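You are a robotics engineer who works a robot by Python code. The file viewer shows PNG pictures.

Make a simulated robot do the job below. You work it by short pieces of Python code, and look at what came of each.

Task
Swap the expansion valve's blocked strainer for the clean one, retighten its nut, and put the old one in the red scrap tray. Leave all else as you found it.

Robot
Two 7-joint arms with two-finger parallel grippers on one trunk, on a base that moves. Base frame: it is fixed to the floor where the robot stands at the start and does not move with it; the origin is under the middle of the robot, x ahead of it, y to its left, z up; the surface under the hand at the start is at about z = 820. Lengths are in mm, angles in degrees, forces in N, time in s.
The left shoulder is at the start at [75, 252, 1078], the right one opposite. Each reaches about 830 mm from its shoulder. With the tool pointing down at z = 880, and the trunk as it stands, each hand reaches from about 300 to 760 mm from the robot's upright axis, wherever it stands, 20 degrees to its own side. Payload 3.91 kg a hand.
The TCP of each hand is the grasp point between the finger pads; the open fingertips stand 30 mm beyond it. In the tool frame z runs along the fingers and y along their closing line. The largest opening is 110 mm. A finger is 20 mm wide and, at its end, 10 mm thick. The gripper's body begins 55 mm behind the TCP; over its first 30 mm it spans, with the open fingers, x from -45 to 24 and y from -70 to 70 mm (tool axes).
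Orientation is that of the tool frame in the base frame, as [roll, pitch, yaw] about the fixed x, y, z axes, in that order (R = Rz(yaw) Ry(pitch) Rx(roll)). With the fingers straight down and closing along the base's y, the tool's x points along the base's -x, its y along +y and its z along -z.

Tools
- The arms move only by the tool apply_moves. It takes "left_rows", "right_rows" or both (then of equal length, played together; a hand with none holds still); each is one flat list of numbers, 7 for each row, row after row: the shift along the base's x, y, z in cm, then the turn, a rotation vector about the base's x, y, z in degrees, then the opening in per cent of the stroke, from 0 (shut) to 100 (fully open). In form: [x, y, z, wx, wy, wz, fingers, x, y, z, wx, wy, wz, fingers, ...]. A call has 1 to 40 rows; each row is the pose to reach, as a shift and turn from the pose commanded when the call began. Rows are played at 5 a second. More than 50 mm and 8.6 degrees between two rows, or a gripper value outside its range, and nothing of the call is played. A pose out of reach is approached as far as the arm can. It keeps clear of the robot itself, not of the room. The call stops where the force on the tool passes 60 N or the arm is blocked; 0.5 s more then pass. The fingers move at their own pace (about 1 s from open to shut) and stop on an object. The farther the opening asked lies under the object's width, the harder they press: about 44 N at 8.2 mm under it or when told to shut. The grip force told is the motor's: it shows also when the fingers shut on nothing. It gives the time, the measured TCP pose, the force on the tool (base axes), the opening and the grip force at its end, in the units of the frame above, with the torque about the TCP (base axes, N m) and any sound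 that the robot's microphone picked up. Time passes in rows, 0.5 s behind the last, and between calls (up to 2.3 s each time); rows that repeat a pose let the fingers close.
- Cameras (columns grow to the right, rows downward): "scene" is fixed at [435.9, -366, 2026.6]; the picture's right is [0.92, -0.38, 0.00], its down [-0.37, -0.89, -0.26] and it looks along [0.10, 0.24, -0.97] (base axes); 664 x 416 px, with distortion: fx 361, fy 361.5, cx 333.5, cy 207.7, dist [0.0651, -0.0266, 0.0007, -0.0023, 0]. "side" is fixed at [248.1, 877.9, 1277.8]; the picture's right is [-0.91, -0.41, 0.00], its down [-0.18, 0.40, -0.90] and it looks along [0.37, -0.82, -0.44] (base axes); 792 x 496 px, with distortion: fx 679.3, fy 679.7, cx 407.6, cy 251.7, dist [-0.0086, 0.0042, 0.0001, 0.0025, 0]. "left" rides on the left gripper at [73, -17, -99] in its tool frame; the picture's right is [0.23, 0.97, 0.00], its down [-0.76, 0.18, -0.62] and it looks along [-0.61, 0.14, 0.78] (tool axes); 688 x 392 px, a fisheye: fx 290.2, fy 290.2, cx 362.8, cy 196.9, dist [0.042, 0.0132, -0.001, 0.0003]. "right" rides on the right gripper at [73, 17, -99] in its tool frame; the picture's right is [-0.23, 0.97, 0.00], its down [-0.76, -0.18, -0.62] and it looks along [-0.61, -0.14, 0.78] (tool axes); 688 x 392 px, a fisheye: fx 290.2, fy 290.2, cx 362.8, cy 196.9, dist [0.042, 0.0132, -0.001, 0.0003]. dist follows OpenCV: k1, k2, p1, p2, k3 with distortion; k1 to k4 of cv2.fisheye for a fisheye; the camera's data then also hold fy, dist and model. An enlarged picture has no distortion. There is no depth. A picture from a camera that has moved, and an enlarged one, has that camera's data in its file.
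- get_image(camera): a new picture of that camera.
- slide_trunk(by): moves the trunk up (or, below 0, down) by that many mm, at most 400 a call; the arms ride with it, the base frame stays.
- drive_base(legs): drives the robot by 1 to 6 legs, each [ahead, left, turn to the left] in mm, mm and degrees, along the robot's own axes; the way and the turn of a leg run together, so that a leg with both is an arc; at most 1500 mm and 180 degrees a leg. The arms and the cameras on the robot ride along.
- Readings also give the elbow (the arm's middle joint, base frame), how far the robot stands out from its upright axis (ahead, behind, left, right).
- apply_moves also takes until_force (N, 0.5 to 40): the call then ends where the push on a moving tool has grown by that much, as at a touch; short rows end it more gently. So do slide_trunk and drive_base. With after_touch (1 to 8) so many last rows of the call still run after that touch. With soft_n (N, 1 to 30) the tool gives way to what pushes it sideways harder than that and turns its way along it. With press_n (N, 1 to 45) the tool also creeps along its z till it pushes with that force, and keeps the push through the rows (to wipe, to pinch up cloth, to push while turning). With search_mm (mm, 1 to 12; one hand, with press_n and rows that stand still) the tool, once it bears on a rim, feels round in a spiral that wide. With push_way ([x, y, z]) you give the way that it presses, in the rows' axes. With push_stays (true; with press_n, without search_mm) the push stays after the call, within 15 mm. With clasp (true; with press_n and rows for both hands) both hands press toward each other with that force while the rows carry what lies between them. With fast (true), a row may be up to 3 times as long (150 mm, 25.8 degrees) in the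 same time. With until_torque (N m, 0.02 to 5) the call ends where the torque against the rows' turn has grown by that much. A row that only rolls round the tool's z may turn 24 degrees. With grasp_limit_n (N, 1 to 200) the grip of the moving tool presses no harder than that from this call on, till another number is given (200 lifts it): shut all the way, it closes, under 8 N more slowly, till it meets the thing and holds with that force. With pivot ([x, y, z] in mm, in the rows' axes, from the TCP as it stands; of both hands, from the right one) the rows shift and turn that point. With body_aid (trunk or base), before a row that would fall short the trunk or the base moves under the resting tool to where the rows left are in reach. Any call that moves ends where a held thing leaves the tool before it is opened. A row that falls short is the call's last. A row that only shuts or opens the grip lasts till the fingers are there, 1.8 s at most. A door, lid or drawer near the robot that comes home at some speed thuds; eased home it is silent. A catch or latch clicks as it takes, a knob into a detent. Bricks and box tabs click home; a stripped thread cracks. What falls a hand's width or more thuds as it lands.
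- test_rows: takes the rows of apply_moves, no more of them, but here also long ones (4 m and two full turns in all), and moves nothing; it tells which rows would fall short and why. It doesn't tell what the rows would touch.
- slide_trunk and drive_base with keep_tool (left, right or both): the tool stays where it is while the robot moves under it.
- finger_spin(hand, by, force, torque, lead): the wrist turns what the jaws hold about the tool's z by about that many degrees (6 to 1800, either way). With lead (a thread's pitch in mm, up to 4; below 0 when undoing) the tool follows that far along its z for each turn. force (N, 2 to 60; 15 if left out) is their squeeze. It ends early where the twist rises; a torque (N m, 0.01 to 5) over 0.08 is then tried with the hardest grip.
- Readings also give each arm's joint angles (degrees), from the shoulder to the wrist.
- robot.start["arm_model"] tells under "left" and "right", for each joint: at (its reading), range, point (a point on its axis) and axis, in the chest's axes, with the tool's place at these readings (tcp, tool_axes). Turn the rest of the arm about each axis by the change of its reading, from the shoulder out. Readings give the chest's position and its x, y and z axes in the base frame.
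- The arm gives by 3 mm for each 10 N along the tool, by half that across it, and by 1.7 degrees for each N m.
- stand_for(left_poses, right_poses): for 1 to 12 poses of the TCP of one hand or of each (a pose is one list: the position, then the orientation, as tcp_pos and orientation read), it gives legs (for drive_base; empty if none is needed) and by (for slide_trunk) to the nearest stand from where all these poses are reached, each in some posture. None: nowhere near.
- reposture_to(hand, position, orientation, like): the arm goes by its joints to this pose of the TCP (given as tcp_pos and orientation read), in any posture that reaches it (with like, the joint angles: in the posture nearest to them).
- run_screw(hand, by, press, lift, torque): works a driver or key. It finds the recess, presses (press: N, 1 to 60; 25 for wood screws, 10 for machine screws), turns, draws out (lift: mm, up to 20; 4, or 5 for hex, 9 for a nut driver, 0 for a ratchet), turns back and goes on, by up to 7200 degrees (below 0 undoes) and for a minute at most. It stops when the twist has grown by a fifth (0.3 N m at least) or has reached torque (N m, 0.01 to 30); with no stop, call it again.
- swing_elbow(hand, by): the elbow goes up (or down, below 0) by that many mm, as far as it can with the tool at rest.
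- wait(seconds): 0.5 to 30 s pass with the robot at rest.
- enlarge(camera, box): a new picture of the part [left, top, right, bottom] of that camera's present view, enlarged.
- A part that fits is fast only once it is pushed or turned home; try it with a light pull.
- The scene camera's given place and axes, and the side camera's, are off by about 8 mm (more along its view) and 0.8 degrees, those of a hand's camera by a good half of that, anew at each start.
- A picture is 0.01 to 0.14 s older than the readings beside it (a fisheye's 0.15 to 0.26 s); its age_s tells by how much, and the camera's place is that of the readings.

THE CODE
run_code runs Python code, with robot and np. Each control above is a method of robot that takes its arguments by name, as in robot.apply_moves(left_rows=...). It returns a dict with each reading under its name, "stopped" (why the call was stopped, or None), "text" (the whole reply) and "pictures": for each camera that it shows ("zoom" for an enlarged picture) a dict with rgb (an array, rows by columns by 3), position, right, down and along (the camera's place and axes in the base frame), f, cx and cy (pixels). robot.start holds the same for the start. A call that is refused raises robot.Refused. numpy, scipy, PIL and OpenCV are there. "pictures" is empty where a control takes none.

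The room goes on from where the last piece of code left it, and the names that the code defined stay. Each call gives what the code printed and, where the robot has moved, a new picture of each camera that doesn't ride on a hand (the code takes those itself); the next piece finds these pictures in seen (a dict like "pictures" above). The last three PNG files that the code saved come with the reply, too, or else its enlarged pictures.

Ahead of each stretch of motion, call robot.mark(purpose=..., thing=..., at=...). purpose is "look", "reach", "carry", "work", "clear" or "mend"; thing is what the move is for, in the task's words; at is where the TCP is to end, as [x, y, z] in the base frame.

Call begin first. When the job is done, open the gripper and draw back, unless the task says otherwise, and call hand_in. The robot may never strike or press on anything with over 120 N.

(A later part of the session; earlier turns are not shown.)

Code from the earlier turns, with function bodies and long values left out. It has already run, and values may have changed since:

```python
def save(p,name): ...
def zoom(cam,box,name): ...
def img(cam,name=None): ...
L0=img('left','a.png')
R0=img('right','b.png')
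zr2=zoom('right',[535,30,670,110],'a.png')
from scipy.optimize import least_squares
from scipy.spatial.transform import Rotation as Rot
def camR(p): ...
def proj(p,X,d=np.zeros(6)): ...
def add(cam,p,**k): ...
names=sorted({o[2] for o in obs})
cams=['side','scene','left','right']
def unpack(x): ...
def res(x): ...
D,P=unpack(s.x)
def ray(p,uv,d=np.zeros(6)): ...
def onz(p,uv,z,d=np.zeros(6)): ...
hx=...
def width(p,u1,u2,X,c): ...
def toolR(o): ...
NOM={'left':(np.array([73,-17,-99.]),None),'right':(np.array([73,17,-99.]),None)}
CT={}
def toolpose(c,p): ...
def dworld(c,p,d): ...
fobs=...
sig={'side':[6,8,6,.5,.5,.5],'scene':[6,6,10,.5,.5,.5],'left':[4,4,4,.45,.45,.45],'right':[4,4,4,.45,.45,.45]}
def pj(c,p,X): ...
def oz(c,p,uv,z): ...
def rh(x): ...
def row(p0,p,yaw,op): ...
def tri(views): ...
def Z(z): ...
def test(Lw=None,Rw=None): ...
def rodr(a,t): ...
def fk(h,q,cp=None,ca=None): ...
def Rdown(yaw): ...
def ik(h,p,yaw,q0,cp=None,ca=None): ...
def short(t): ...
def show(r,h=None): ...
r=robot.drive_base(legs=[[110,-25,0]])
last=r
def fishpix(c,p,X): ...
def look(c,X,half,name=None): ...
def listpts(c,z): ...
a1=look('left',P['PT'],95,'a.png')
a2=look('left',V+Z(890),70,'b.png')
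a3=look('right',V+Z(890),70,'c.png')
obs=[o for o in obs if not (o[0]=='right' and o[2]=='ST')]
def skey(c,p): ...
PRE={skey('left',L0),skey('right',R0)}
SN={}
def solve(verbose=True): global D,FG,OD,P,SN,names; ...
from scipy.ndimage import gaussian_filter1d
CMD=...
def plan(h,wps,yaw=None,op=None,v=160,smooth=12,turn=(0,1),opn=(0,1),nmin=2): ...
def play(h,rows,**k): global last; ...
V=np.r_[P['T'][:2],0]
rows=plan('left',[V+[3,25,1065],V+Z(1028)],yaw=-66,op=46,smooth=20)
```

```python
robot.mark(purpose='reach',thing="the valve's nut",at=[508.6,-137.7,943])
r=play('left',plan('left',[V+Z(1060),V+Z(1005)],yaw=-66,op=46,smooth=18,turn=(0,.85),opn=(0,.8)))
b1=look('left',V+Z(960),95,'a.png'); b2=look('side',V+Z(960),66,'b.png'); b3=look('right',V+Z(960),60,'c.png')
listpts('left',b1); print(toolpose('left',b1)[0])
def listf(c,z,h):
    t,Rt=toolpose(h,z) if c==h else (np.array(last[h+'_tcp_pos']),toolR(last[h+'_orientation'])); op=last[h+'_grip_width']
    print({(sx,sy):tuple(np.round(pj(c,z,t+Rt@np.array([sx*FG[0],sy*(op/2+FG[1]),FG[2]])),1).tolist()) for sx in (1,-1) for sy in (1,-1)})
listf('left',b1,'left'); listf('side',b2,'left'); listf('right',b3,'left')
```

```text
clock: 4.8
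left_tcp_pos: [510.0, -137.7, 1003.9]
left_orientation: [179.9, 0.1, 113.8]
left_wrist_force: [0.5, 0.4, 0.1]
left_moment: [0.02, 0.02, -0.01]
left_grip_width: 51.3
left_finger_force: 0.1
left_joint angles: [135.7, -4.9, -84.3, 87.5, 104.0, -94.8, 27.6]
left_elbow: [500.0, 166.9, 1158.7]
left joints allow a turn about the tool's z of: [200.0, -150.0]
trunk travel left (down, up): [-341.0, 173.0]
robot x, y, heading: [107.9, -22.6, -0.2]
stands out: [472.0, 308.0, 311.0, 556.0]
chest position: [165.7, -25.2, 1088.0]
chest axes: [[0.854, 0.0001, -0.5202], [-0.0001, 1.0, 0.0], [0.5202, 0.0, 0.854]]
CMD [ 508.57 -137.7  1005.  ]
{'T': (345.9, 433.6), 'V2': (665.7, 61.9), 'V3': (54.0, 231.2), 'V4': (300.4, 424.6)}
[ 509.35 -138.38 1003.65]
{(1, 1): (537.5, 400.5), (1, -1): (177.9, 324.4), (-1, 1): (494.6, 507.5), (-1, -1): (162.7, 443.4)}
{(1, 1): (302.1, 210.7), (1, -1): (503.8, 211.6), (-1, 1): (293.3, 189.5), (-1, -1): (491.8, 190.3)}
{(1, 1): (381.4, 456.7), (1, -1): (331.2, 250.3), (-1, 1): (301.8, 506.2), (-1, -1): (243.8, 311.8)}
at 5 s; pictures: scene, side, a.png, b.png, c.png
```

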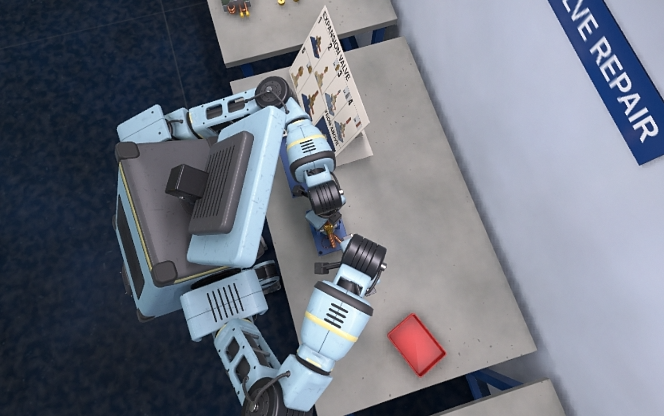

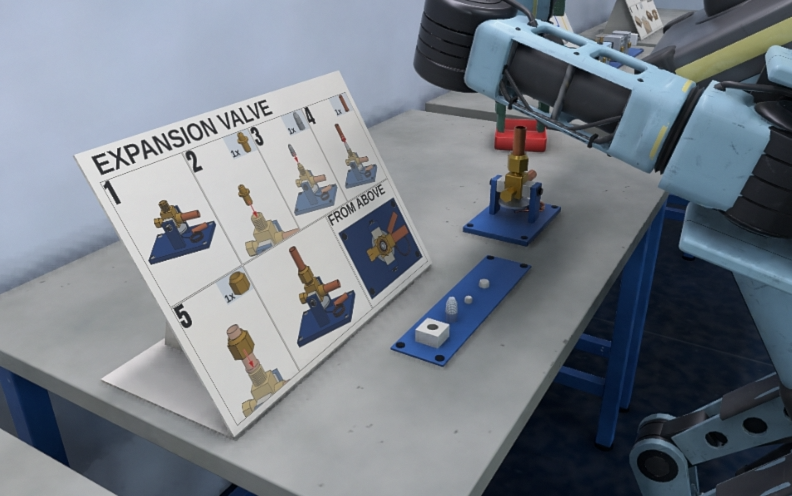

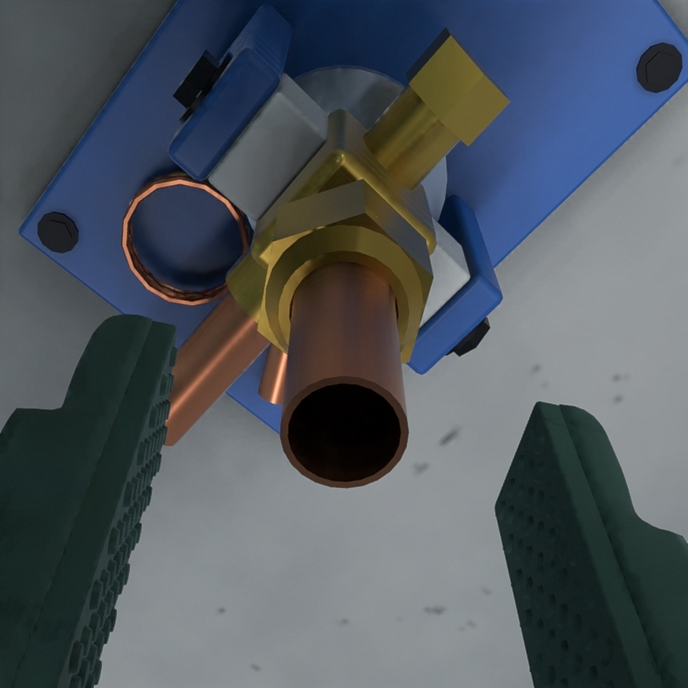

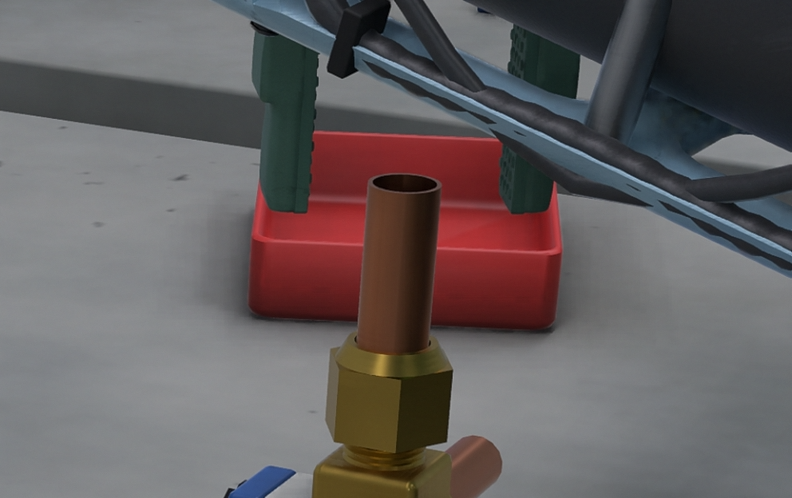

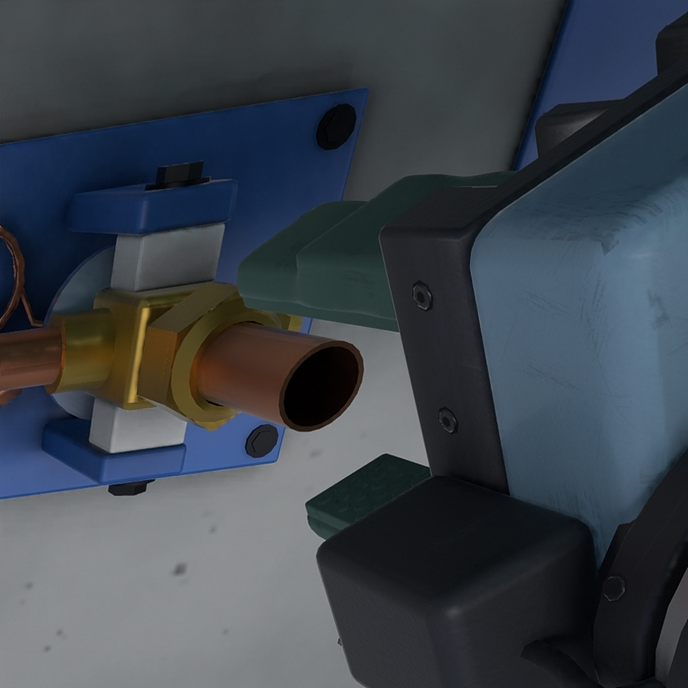

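```python
add('left',b1,T=(344.5,432.5),V2=(659.5,67.5),V3=(57.5,232.5),F1=(539,401),F2=(176,324),F3=(495,508))
add('side',b2,F1=(308,212),F2=(511,214),T=(404.5,184))
add('right',b3,F1=(385,454),F3=(306,503),T=(321.5,386),V1=(336.5,127),V2=(261,441.5))
fobs+=[('left',b1,1,1,51.3,(539,401)),('left',b1,1,-1,51.3,(176,324)),('left',b1,-1,1,51.3,(495,508))]
ties=[('F1','left',b1,1,1,51.3),('F2','left',b1,1,-1,51.3),('F3','left',b1,-1,1,51.3)]
def solve(verbose=True):
    global names,D,P,FG,SN,OD
    names=sorted({o[2] for o in obs}); sts=sorted({skey(o[0],o[1]) for o in obs if o[0] in CT}); n0=24+3*len(names)
    groups={}
    for o in obs: groups.setdefault(id(o[1]),[]).append(o)
    order=[o for g in groups.values() for o in g]
    def res(x):
        D,P=unpack(x); w,dy,zt=x[n0:n0+3]; od=x[n0+3:n0+6]; S=x[n0+6:].reshape(-1,6); r=[]
        for g in groups.values():
            c,p=g[0][:2]; d=dworld(c,p,D[c]).copy()
            if c in CT:
                k=skey(c,p); d=d+S[sts.index(k)]
                if k in PRE: d=d+np.array([od[0]-np.radians(od[2])*p['position'][1],od[1]+np.radians(od[2])*p['position'][0],0,0,0,od[2]])
            r+=list(((proj(p,np.array([P[o[2]] for o in g]),d)-np.array([o[3] for o in g]))/max(0.7,p['f']*(0.0007 if c in CT else 0.0003))).ravel())
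        for c,p,sx,sy,op,uv in fobs:
            t,Rt=toolpose(c,p); r+=list((proj(p,t+Rt@np.array([sx*w,sy*(op/2+dy),zt]),dworld(c,p,D[c]))-uv)/(p['f']*0.0015))
        for n,c,p,sx,sy,op in ties:
            t,Rt=toolpose(c,p); r+=list((t+S[sts.index(skey(c,p))][:3]+Rt@np.array([sx*w,sy*(op/2+dy),zt])-P[n])/0.3)
        for c in cams: r+=list(D[c]/sig[c])
        for g in (['V1','V2','V3','V4'],['S1','S2','S3','S4']):
            zs=np.array([P[n][2] for n in g]); r+=list((zs-zs.mean())/0.1)
        r+=[(w-10)/.5,dy/.7,(zt-30)/1]+list(od/[3,3,.3])+list((S/[.5,.5,.5,.08,.08,.08]).ravel())
        return np.array(r)
    x0=np.r_[np.concatenate([D[c] for c in cams]),np.concatenate([P.get(n,np.array([510,-141,950.])) for n in names]),10,0,30,np.zeros(3+6*len(sts))]
    s=least_squares(res,x0,method='lm'); D,P=unpack(s.x); FG=s.x[n0:n0+3]; OD=s.x[n0+3:n0+6]; SN=dict(zip(sts,s.x[n0+6:].reshape(-1,6)))
    sd=np.sqrt(np.diag(np.linalg.inv(s.jac.T@s.jac)))
    if verbose:
        print(s.cost,FG,'odo',OD)
        for i,c in enumerate(cams): print(c,D[c],sd[6*i:6*i+6])
        for i,n in enumerate(names): print(n,P[n],sd[24+3*i:27+3*i])
        for k in SN: print(k[0],np.array(k[1:]),SN[k])
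        print('finger res',s.fun[2*len(obs):2*len(obs)+2*len(fobs)])
        e=np.abs(s.fun[:2*len(obs)]).reshape(-1,2).max(1); print([(order[i][0],order[i][2],float(round(e[i],1))) for i in np.argsort(-e)[:5]])
    return s
s=solve()
tb=toolpose('left',b1)[0]+SN[skey('left',b1)][:3]; print('tcp',tb,'to T',P['T']-tb)
def pj(c,p,X): return proj(p,X,dworld(c,p,D[c])+SN.get(skey(c,p),0))
hx=[h for h in hx if h[1]!='right']+[(b1,'left',(362,180),2,0),(b1,'left',(363,212),2,1),(b1,'left',(272,242),3,1),(b1,'left',(279,206),3,0),(b1,'left',(433,280),1,1)]
sh=least_squares(rh,[511,-141,-5,17,915,935]); print(sh.x,np.round(sh.fun,1))
def fkl(h): return fk(h,last[h+'_joint angles'],np.array(last['chest position']),np.array(last['chest axes']).T)
print(fkl('left')[0],Rot.from_matrix(fkl('left')[1]).as_euler('xyz',degrees=True),Rot.from_matrix(toolpose('left',b1)[1]).as_euler('xyz',degrees=True))
```

```text
61.24292033455393 [ 9.7   0.71 29.79] odo [-1.61 -0.65  0.11]
side [-5.92  7.66  3.84  0.29  0.14  0.04] [2.12 2.46 2.35 0.1  0.11 0.09]
scene [-4.43 -5.06  5.27 -0.14  0.   -0.24] [2.87 2.39 2.86 0.13 0.15 0.09]
left [-6.09  0.7   7.41 -0.01  0.47  0.23] [0.27 0.24 0.97 0.08 0.08 0.07]
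right [ 6.08  6.54 -1.5  -0.82  0.1  -0.33] [0.35 0.28 0.99 0.08 0.1  0.08]
B [497.43 246.63 837.71] [0.68 0.87 1.24]
F1 [ 529.17 -118.16  975.08] [0.36 0.35 1.02]
F2 [ 480.86 -139.76  974.55] [0.38 0.36 1.03]
F3 [ 536.72 -135.88  975.53] [0.36 0.34 1.02]
PN [482.24  96.24 827.69] [0.56 0.59 1.23]
PT [487.28 146.15 827.53] [0.6  0.67 1.24]
S1 [474.5  279.99 821.75] [0.71 0.96 1.23]
S2 [526.69 275.07 821.73] [0.73 0.95 1.23]
S3 [448.09  17.98 821.78] [0.52 0.49 1.22]
S4 [500.19  12.75 821.78] [0.53 0.52 1.22]
ST [492.43 196.23 852.16] [0.62 0.76 1.22]
T [ 508.81 -138.19  978.18] [0.35 0.33 1.02]
V1 [470.23 -62.99 827.97] [0.48 0.44 1.17]
V2 [562.11 -72.32 827.93] [0.52 0.44 1.17]
V3 [ 455.95 -204.65  827.92] [0.49 0.42 1.18]
V4 [ 547.94 -214.22  827.95] [0.54 0.45 1.18]
left [ 352.5   61.8 1249.9] [-0.07  0.01 -0.68  0.04  0.05 -0.01]
left [ 458.1   37.2 1248.8] [ 0.37  0.04 -0.43 -0.   -0.04 -0.02]
left [ 464.4  -78.3 1102.6] [-0.43  0.6   1.22 -0.   -0.    0.04]
right [ 338.2 -273.3 1246.6] [ 0.03 -0.03  0.06  0.02 -0.02  0.02]
right [ 445.1 -296.8 1246.7] [ 0.18 -0.6  -0.37 -0.02 -0.02 -0.04]
right [ 445.9 -297.5 1245.3] [-0.   -0.02  0.16  0.    0.02 -0.01]
finger res [ 0.01 -0.98 -0.08  1.07 -0.18  0.29 -0.38 -0.33 -0.57 -0.07  0.29  0.49  0.39  1.12  0.48 -1.83 -0.49 -0.18  0.57  0.19  0.22 -0.32]
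[('side', 'F1', 2.9), ('side', 'F2', 2.7), ('left', 'T', 2.5), ('right', 'V2', 1.9), ('right', 'T', 1.8)]
tcp [ 508.92 -137.78 1004.88] to T [ -0.1   -0.41 -26.69]
[ 509.07 -138.57   -5.71   17.32  910.29  930.45] [ 1.1  0.9 -0.6  0.2  2.  -1.9  0.9 -1.   0.4  1.1 -0.6  1.  -0.5 -0.4 -0.3  1.5 -0.6  0.5  0.3  0.4  1.  -0.7  2.2  1.2  0.2  1.  -0.8  1.1  1.1
 -1.7]
[ 510.47 -138.4  1005.69] [179.93   0.17 113.89] [-179.99    0.05  113.73]
at 5 s; pictures: none, as the robot has not moved
```

```python
V=np.array([508.6,-138.2,0])
rows=plan('left',[V+Z(943.5)],op=38,v=90)
rows=np.r_[rows,[np.r_[rows[-1,:6],38]],[np.r_[rows[-1,:6],0]],[np.r_[rows[-1,:6],0]]]
r=play('left',rows)
b1_=look('left',V+Z(920),70,'a.png'); b2_=look('side',V+Z(925),50,'b.png')
```

```text
clock: 6.7
left_tcp_pos: [509.6, -137.0, 941.2]
left_orientation: [180.0, 0.1, 113.8]
left_wrist_force: [-0.7, 0.6, -1.4]
left_mean force: [-0.18, 0.0, -0.09]
left_moment: [-0.05, 0.03, 0.02]
left_grip_width: 29.6
left_finger_force: 43.4
left_joint angles: [131.0, -4.4, -89.9, 90.7, 99.5, -89.2, 29.0]
left_elbow: [502.2, 170.5, 1131.1]
left joints allow a turn about the tool's z of: [200.0, -150.0]
trunk travel left (down, up): [-341.0, 173.0]
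robot x, y, heading: [107.9, -22.6, -0.2]
stands out: [474.0, 309.0, 311.0, 556.0]
chest position: [165.2, -25.0, 1087.3]
chest axes: [[0.8536, 0.0001, -0.5209], [-0.0001, 1.0, 0.0], [0.5209, 0.0, 0.8536]]
CMD [ 508.6 -138.2  943.5]
at 7 s; pictures: scene, side, a.png, b.png
```

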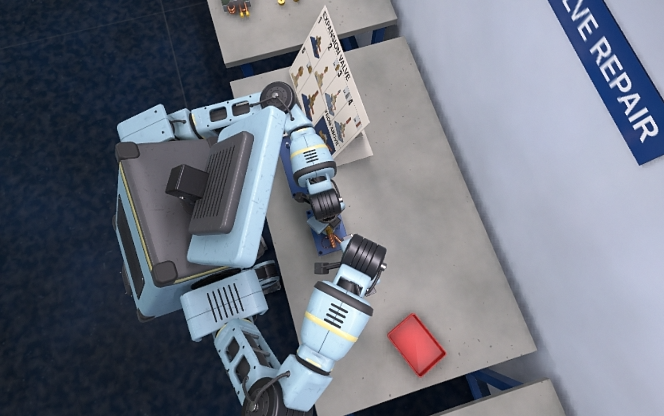

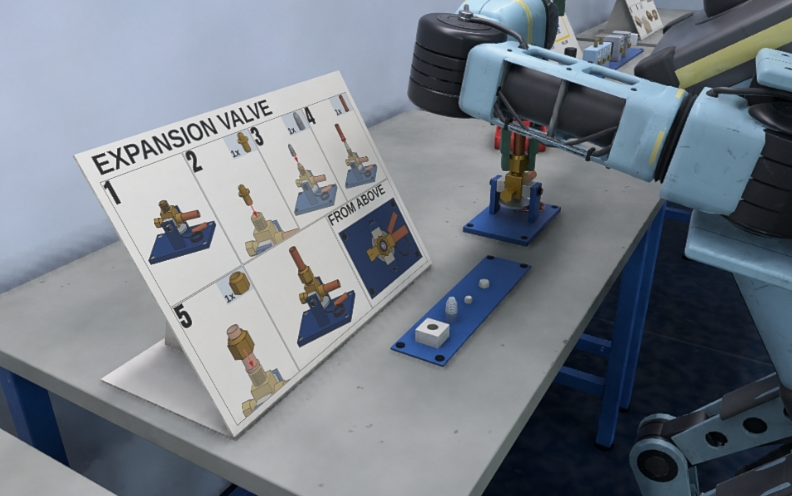

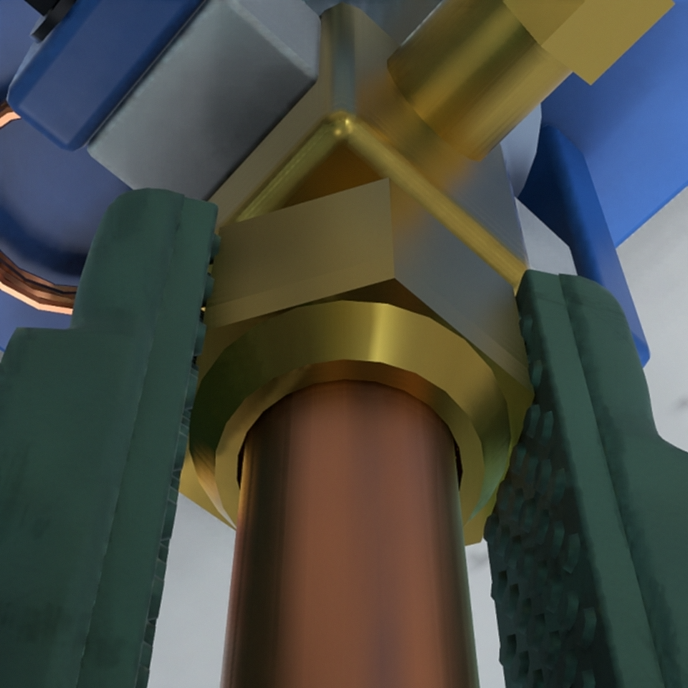

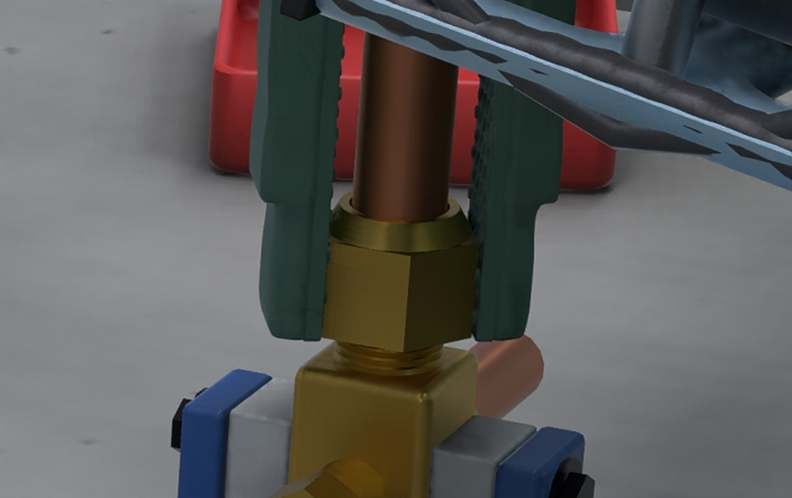

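```python
NUT0=dict(cmd=CMD['left'][0].copy(),tcp=np.array(last['left_tcp_pos']),cam=toolpose('left',b1_)[0],fk=fkl('left')[0]); print(NUT0)
robot.mark(purpose='work',thing="the valve's nut",at=[508.6,-138.2,955])
r=play('left',[[0,0,0,0,0,a,0] for a in (1.3,2.7,4)])
b1c=look('left',V+Z(920),70,'a.png'); b2c=look('side',V+Z(925),50,'b.png')
```

```text
{'cmd': array([ 508.6, -138.2,  943.5]), 'tcp': array([ 509.6, -137. ,  941.2]), 'cam': array([ 509.37, -138.01,  941.87]), 'fk': array([ 509.87, -137.17,  942.84])}
clock: 7.6
left_tcp_pos: [509.5, -137.0, 941.2]
left_orientation: [-180.0, 0.1, 117.4]
left_wrist_force: [-2.5, 2.8, -2.4]
left_moment: [-0.04, -0.05, -0.3]
left_grip_width: 29.6
left_finger_force: 44.1
left_joint angles: [131.0, -4.5, -89.9, 90.6, 99.6, -89.2, 32.5]
left_elbow: [502.2, 170.5, 1131.1]
left joints allow a turn about the tool's z of: [200.0, -140.0]
trunk travel left (down, up): [-341.0, 173.0]
robot x, y, heading: [107.9, -22.6, -0.2]
stands out: [474.0, 309.0, 312.0, 555.0]
chest position: [165.1, -24.6, 1087.3]
chest axes: [[0.8536, 0.0, -0.5209], [-0.0002, 1.0, -0.0003], [0.5209, 0.0004, 0.8536]]
CMD [ 508.6 -138.2  943.5]
at 8 s; pictures: scene, side, a.png, b.png
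```

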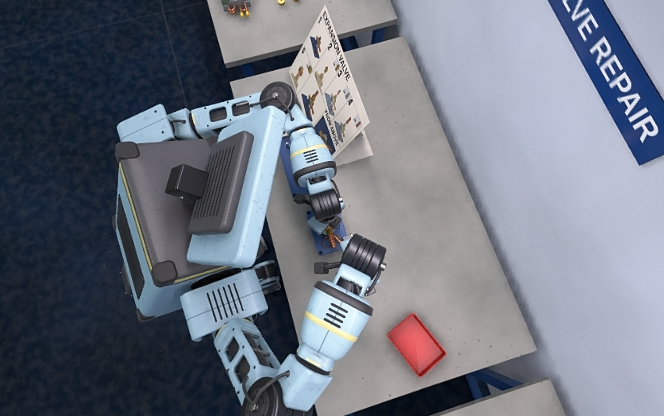

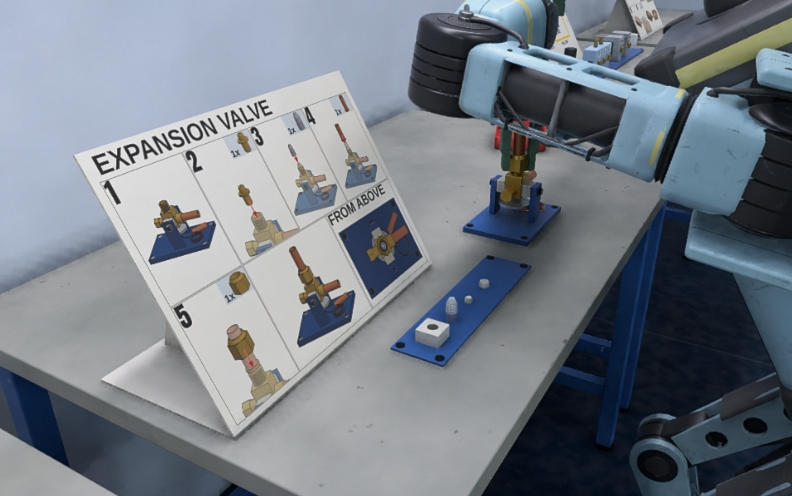

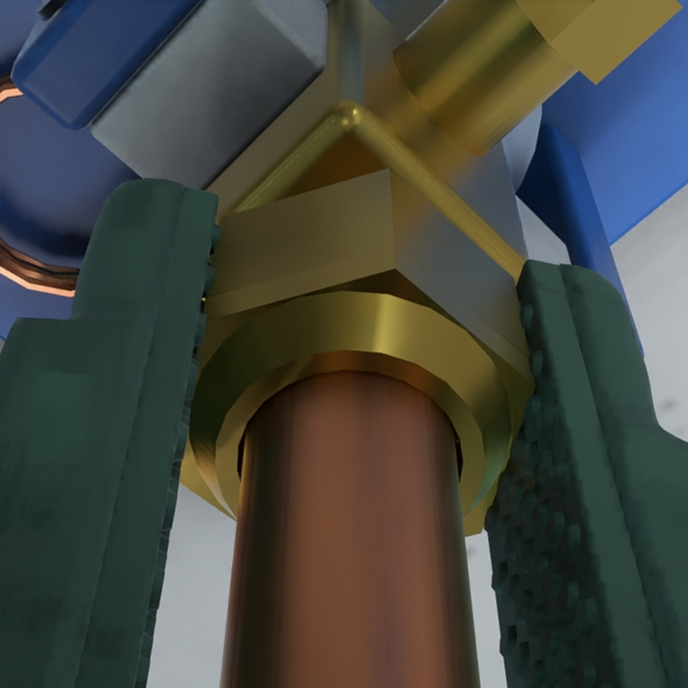

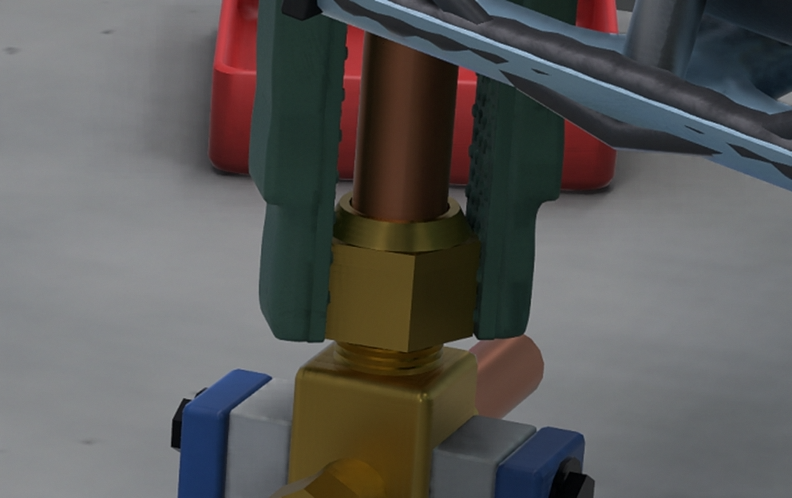

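```python
r=robot.finger_spin(hand='left',by=-720,force=30,torque=0.8,lead=-2); last=r; show(r,'left')
c1=look('left',V+Z(925),70,'a.png'); c2=look('side',V+Z(925),50,'b.png')
```

```text
clock: 38.8
left_tcp_pos: [509.8, -139.7, 946.2]
left_orientation: [-179.7, 0.2, 118.2]
left_wrist_force: [-0.2, -0.9, 1.1]
left_mean force: [-0.25, 0.26, -2.18]
left_moment: [0.04, -0.01, 0.05]
left_grip_width: 45.8
left_finger_force: 0.2
left_joint angles: [112.7, -7.8, -70.9, 90.2, 81.1, -109.8, 33.1]
left_elbow: [506.5, 151.9, 1033.9]
trunk travel left (down, up): [-340.0, 174.0]
robot x, y, heading: [107.9, -22.7, -0.2]
stands out: [474.0, 309.0, 314.0, 555.0]
chest position: [165.3, -25.0, 1086.9]
chest axes: [[0.8533, 0.0, -0.5214], [0.0, 1.0, 0.0], [0.5214, 0.0, 0.8533]]
fingers rolled: -720.0
strokes: 6
at 39 s; pictures: scene, side, a.png, b.png
```

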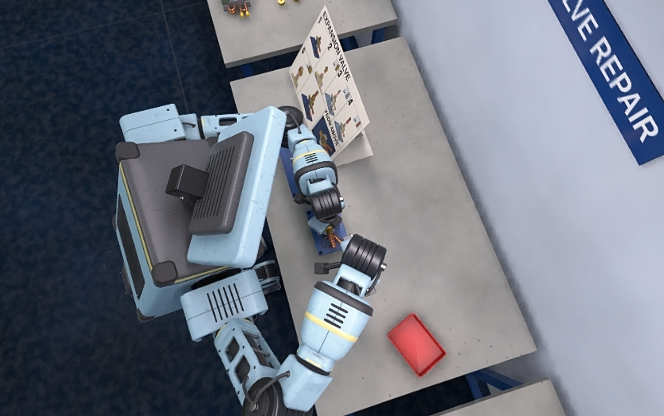

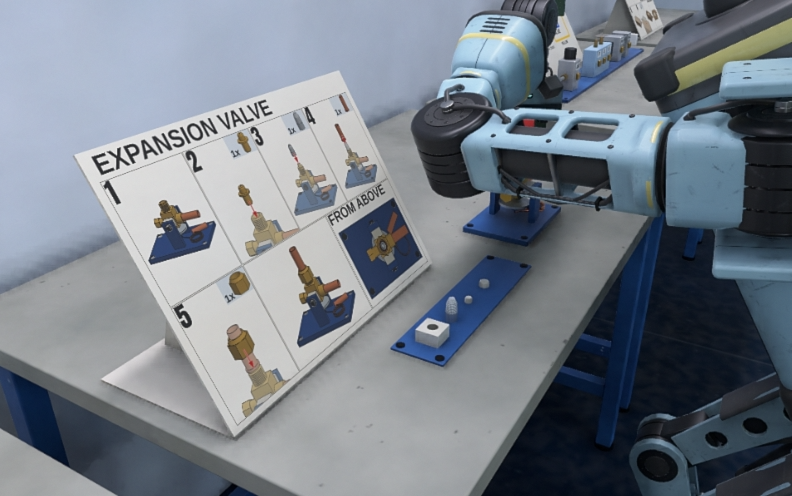

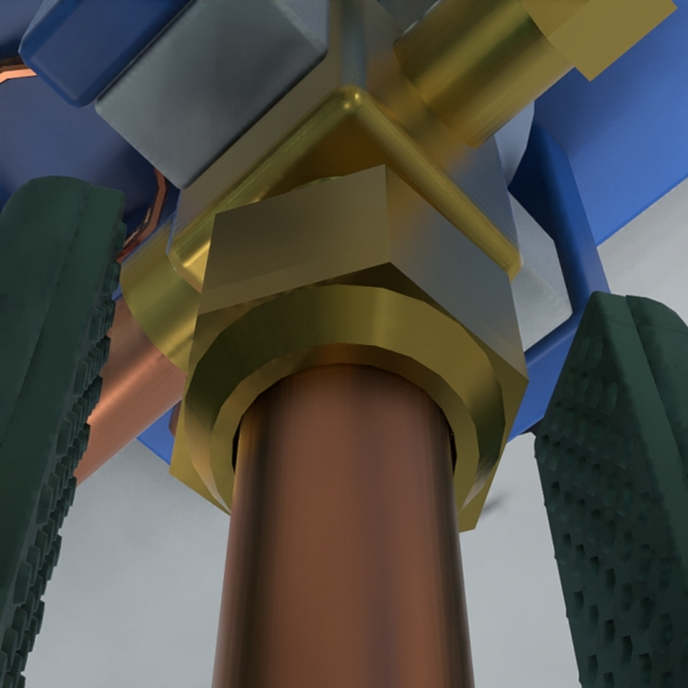

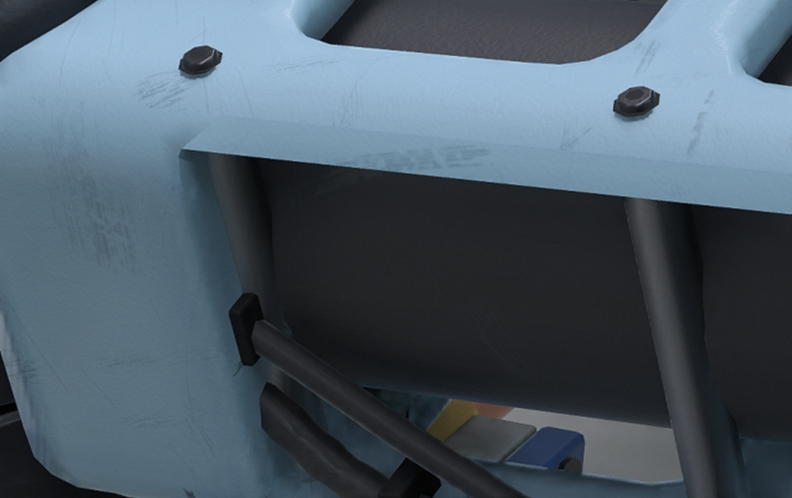

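```python
def pjt(c,p,Xt):
    t,Rt=toolpose(c,p); return proj(p,t+np.asarray(Xt,float)@Rt.T,dworld(c,p,D[c]))
def nutfit(p,pts,c='left'):
    def f(x):
        r=[]
        for uv,k,top in pts:
            a=np.radians(x[3]+60*k); r+=list(pjt(c,p,[x[0]+17.32*np.cos(a),x[1]+17.32*np.sin(a),x[2]-20*top])-uv)
        return r
    s=least_squares(f,[0,0,30,0]); return s.x,np.abs(s.fun).max()
print(nutfit(b1_,[((388,179),0,0),((394,277),0,1),((533,393),1,1),((482,543),2,1),((180,490),-2,1)]))
print(nutfit(c1,[((385,165),0,0),((390,262),0,1),((528,377),1,1),((475,529),2,1),((169,474),-2,1),((197,316),-1,1),((216,213),-1,0)]))
print(toolpose('left',c1)[0],fkl('left')[0])
c3=look('right',V+Z(925),40,'c.png')
```

```text
(array([-2.22,  0.19, 31.02, -1.06]), np.float64(2.731722009432133))
(array([-0.33,  0.06, 31.59, -0.32]), np.float64(2.588064495927597))
[ 509.18 -138.72  947.41] [ 509.8  -138.69  947.7 ]
at 39 s; pictures: c.png
```

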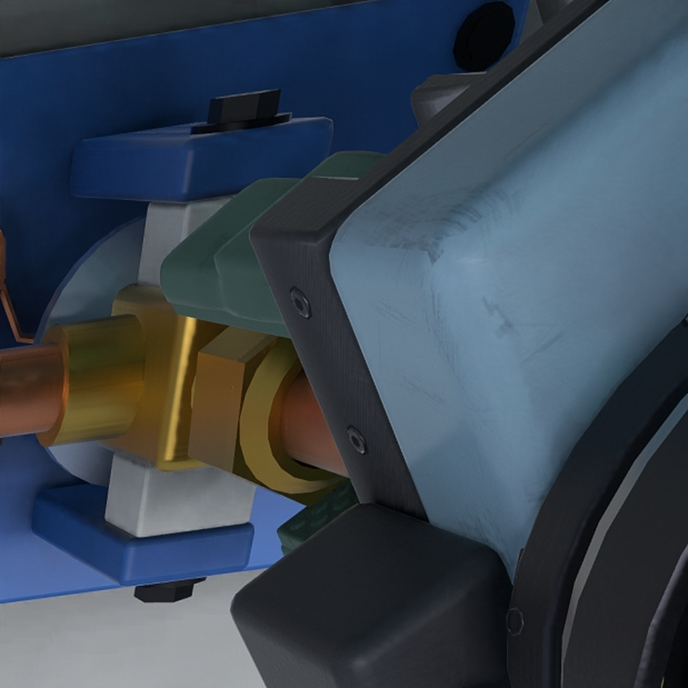

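```python
r=robot.finger_spin(hand='left',by=-1800,force=20,lead=-2.2); last=r; show(r,'left')
c4=look('left',np.array(r['left_tcp_pos'])-Z(22),70,'a.png'); c5=look('right',V+Z(925),40,'c.png')
print(toolpose('left',c4)[0],fkl('left')[0])
```

```text
clock: 75.6
left_tcp_pos: [510.4, -139.9, 956.8]
left_orientation: [-179.5, 0.1, -121.4]
left_wrist_force: [0.1, 0.5, -0.3]
left_moment: [-0.03, 0.04, 0.01]
left_grip_width: 29.9
left_finger_force: 17.0
left_joint angles: [113.9, -8.3, -69.8, 90.0, 81.4, -111.0, 153.9]
left_elbow: [505.7, 150.1, 1038.5]
trunk travel left (down, up): [-336.0, 178.0]
robot x, y, heading: [107.9, -22.6, -0.2]
stands out: [473.0, 309.0, 314.0, 555.0]
chest position: [165.2, -25.7, 1082.8]
chest axes: [[0.8519, 0.0001, -0.5237], [-0.0001, 1.0, 0.0], [0.5237, 0.0, 0.8519]]
fingers rolled: -840.0
strokes: 6
stopped: it has come off its thread and is still held
[ 510.11 -139.69  956.25] [ 509.69 -139.68  955.79]
at 76 s; pictures: scene, side, a.png, c.png
```

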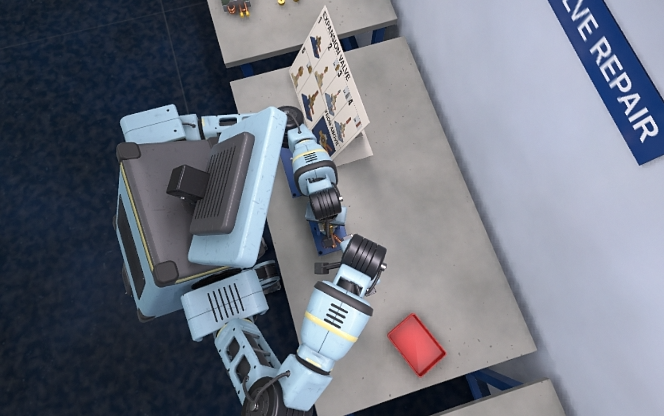

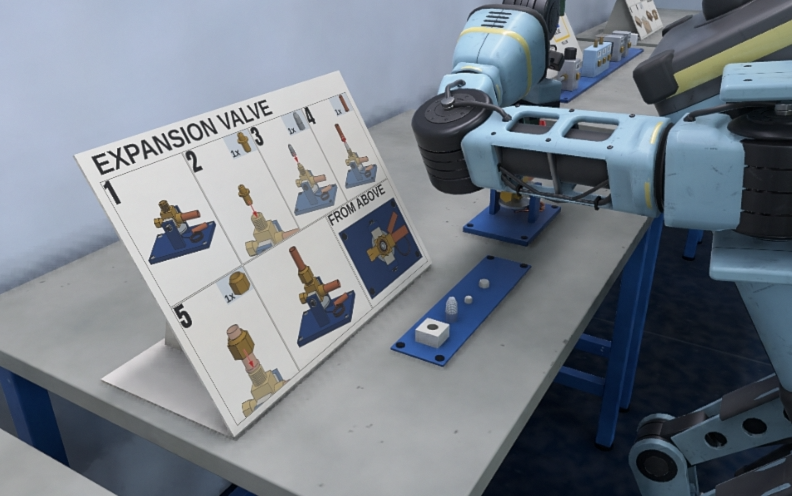

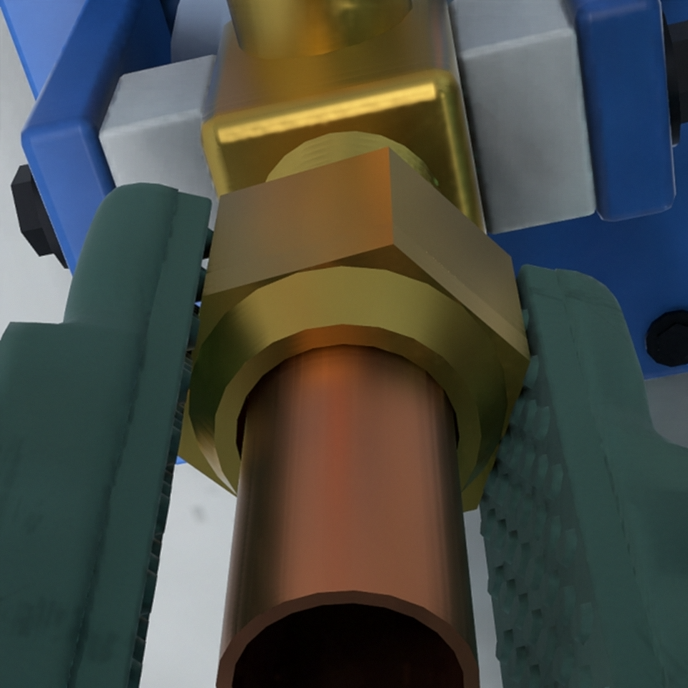

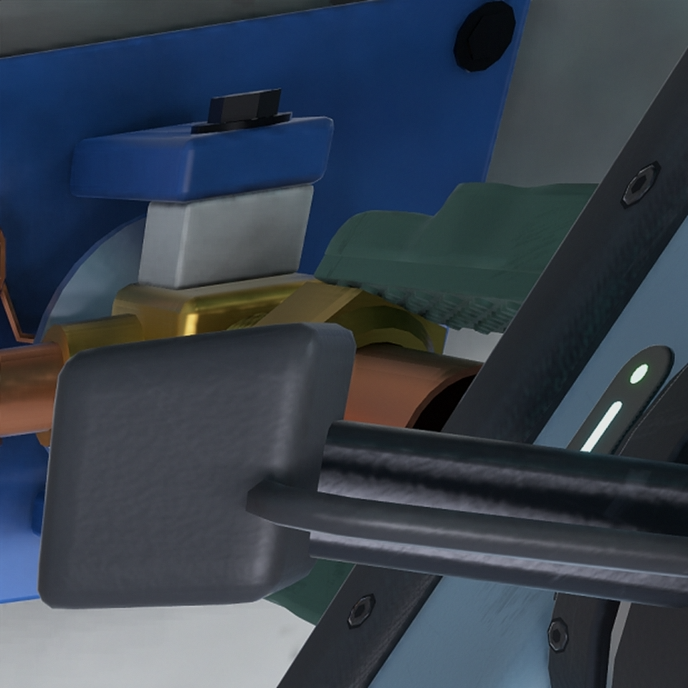

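```python
print(nutfit(c4,[((388,147),0,0),((394,244),0,1),((531,358),1,1),((479,510),2,1),((177,456),-2,1),((203,297),-1,1),((221,194),-1,0)]))
def sync(h,z=None):
    z=z or img(h); t,Rt=toolpose(h,z); f=fkl(h)
    CMD[h][0]=(t+np.array(last[h+'_tcp_pos'])+f[0])/3; CMD[h][1]=Rot.from_matrix([Rt,toolR(last[h+'_orientation']),f[1]]).mean().as_matrix(); return CMD[h][0].copy()
def est(h,z=None):
    z=z or img(h); return (toolpose(h,z)[0]+np.array(last[h+'_tcp_pos'])+fkl(h)[0])/3
NUTOFF=sync('left',c4); CMD['left'][2]=0
robot.mark(purpose='carry',thing="the valve's nut",at=[482.2,96.2,853])
r=play('left',plan('left',[NUTOFF+Z(70)],v=55))
d1=look('left',np.array(r['left_tcp_pos'])-Z(35),80,'a.png'); d2=look('right',V+Z(950),50,'c.png'); listpts('left',d1); listpts('right',d2); print(est('left',d1))
```

```text
(array([-0.19,  0.01, 32.85, -0.46]), np.float64(3.773779809745065))
clock: 77.4
left_tcp_pos: [511.0, -138.9, 1026.2]
left_orientation: [-179.5, 0.1, -121.4]
left_wrist_force: [0.7, 0.0, -0.5]
left_moment: [0.01, -0.02, 0.0]
left_grip_width: 29.2
left_finger_force: 42.8
left_joint angles: [133.8, -6.1, -77.9, 85.4, 101.2, -101.4, 152.6]
left_elbow: [500.8, 160.3, 1150.9]
left joints allow a turn about the tool's z of: [320.0, -20.0]
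trunk travel left (down, up): [-336.0, 178.0]
robot x, y, heading: [107.9, -22.6, -0.2]
stands out: [471.0, 309.0, 313.0, 555.0]
chest position: [165.1, -24.8, 1084.6]
chest axes: [[0.8525, 0.0, -0.5227], [-0.0001, 1.0, 0.0], [0.5227, 0.0001, 0.8525]]
CMD [ 510.07 -139.76 1026.28]
{'F1': (272.2, 460.9), 'F2': (562.1, 230.4), 'F3': (178.4, 377.3), 'PN': (630.3, 677.8), 'S4': (525.7, 496.6), 'T': (361.9, 315.0), 'V1': (576.3, 262.1), 'V2': (243.7, 329.7)}
{'F1': (440.4, 490.1), 'F2': (375.4, 234.5), 'F3': (344.1, 549.8), 'S4': (635.3, 151.6), 'T': (365.4, 406.0), 'V1': (381.9, 90.6), 'V2': (290.7, 474.4)}
[ 510.98 -139.33 1026.73]
at 77 s; pictures: scene, side, a.png, c.png
```

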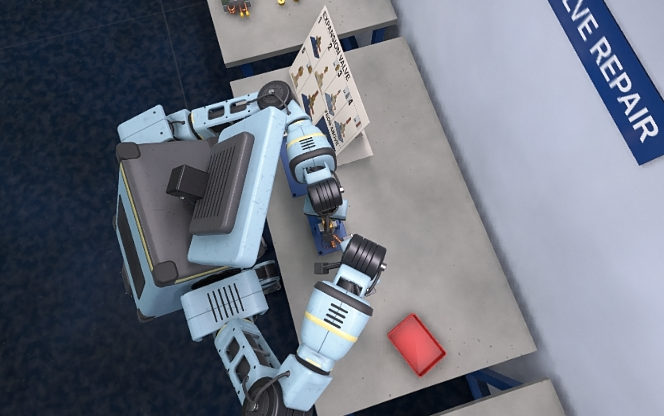

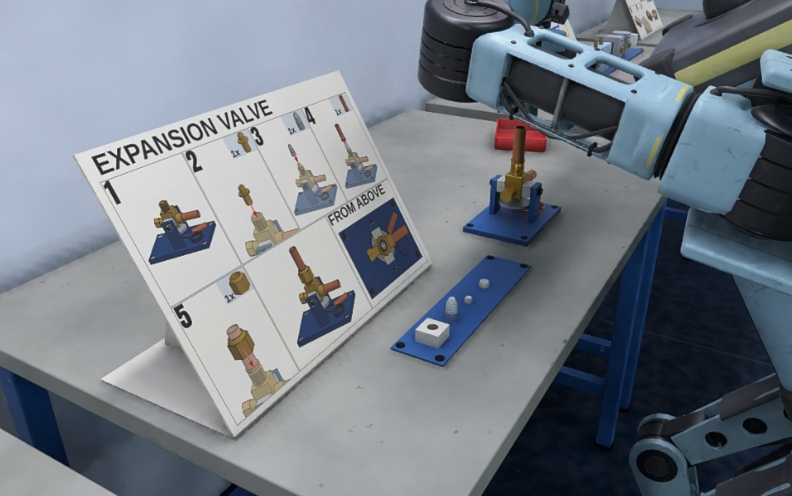

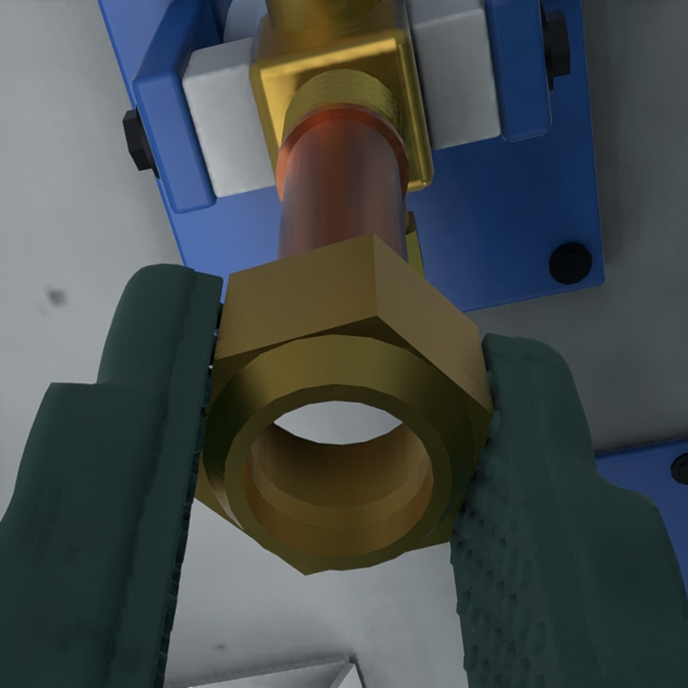

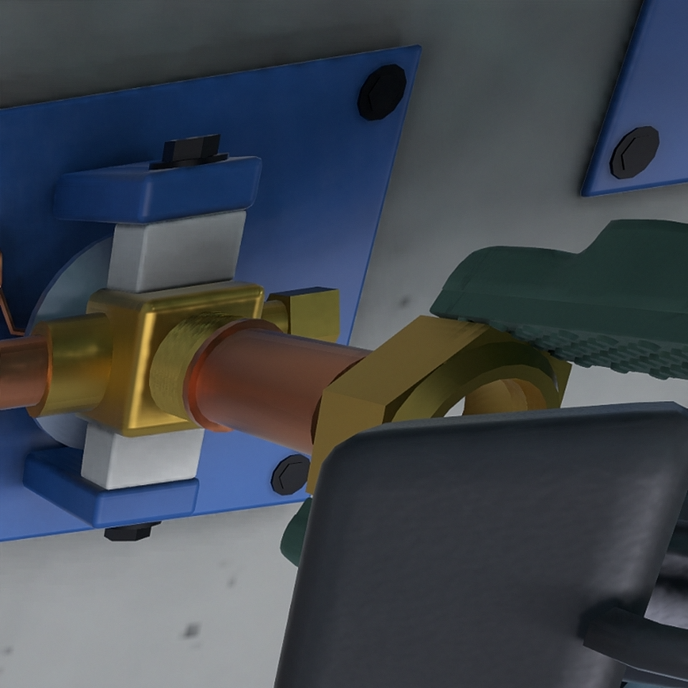

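```python
add('left',d1,V1=(570.5,263))
REF_TUBE=zoom('side',[470,120,570,183],'c.png')
PN=np.r_[P['PN'][:2],0]
rows=plan('left',[CMD['left'][0]+[-5,55,2],PN+Z(930),PN+Z(868)],yaw=-66,smooth=22,turn=(0,.88))
print(len(rows)); t=robot.test_rows(left_rows=[float(x) for x in rows.ravel()])['text']; print(t)
if 'every row' in t:
    r=play('left',rows)
    e1=look('left',PN+Z(830),110,'a.png'); e2=look('side',PN+Z(835),60,'b.png'); listpts('left',e1); print(est('left',e1))
```

```text
24
every row is in reach
clock: 82.5
left_tcp_pos: [483.5, 97.8, 867.5]
left_orientation: [-179.9, 0.0, 114.2]
left_wrist_force: [0.2, 1.3, -0.9]
left_moment: [0.02, -0.01, 0.01]
left_grip_width: 29.2
left_finger_force: 43.0
left_joint angles: [114.1, 37.2, -85.1, 129.6, 85.8, -94.1, 26.2]
left_elbow: [464.0, 407.9, 1040.1]
left joints allow a turn about the tool's z of: [190.0, -150.0]
trunk travel left (down, up): [-336.0, 178.0]
robot x, y, heading: [107.9, -22.6, -0.2]
stands out: [464.0, 309.0, 494.0, 555.0]
chest position: [164.8, -25.0, 1082.7]
chest axes: [[0.8519, 0.0001, -0.5236], [-0.0001, 1.0, 0.0], [0.5236, 0.0, 0.8519]]
CMD [482.24  96.24 868.  ]
{'PN': (341.9, 368.3), 'PT': (559.3, 158.5), 'S3': (10.0, 523.1), 'S4': (197.3, 632.5)}
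[482.    97.12 867.75]
at 83 s; pictures: scene, side, c.png, a.png, b.png
```

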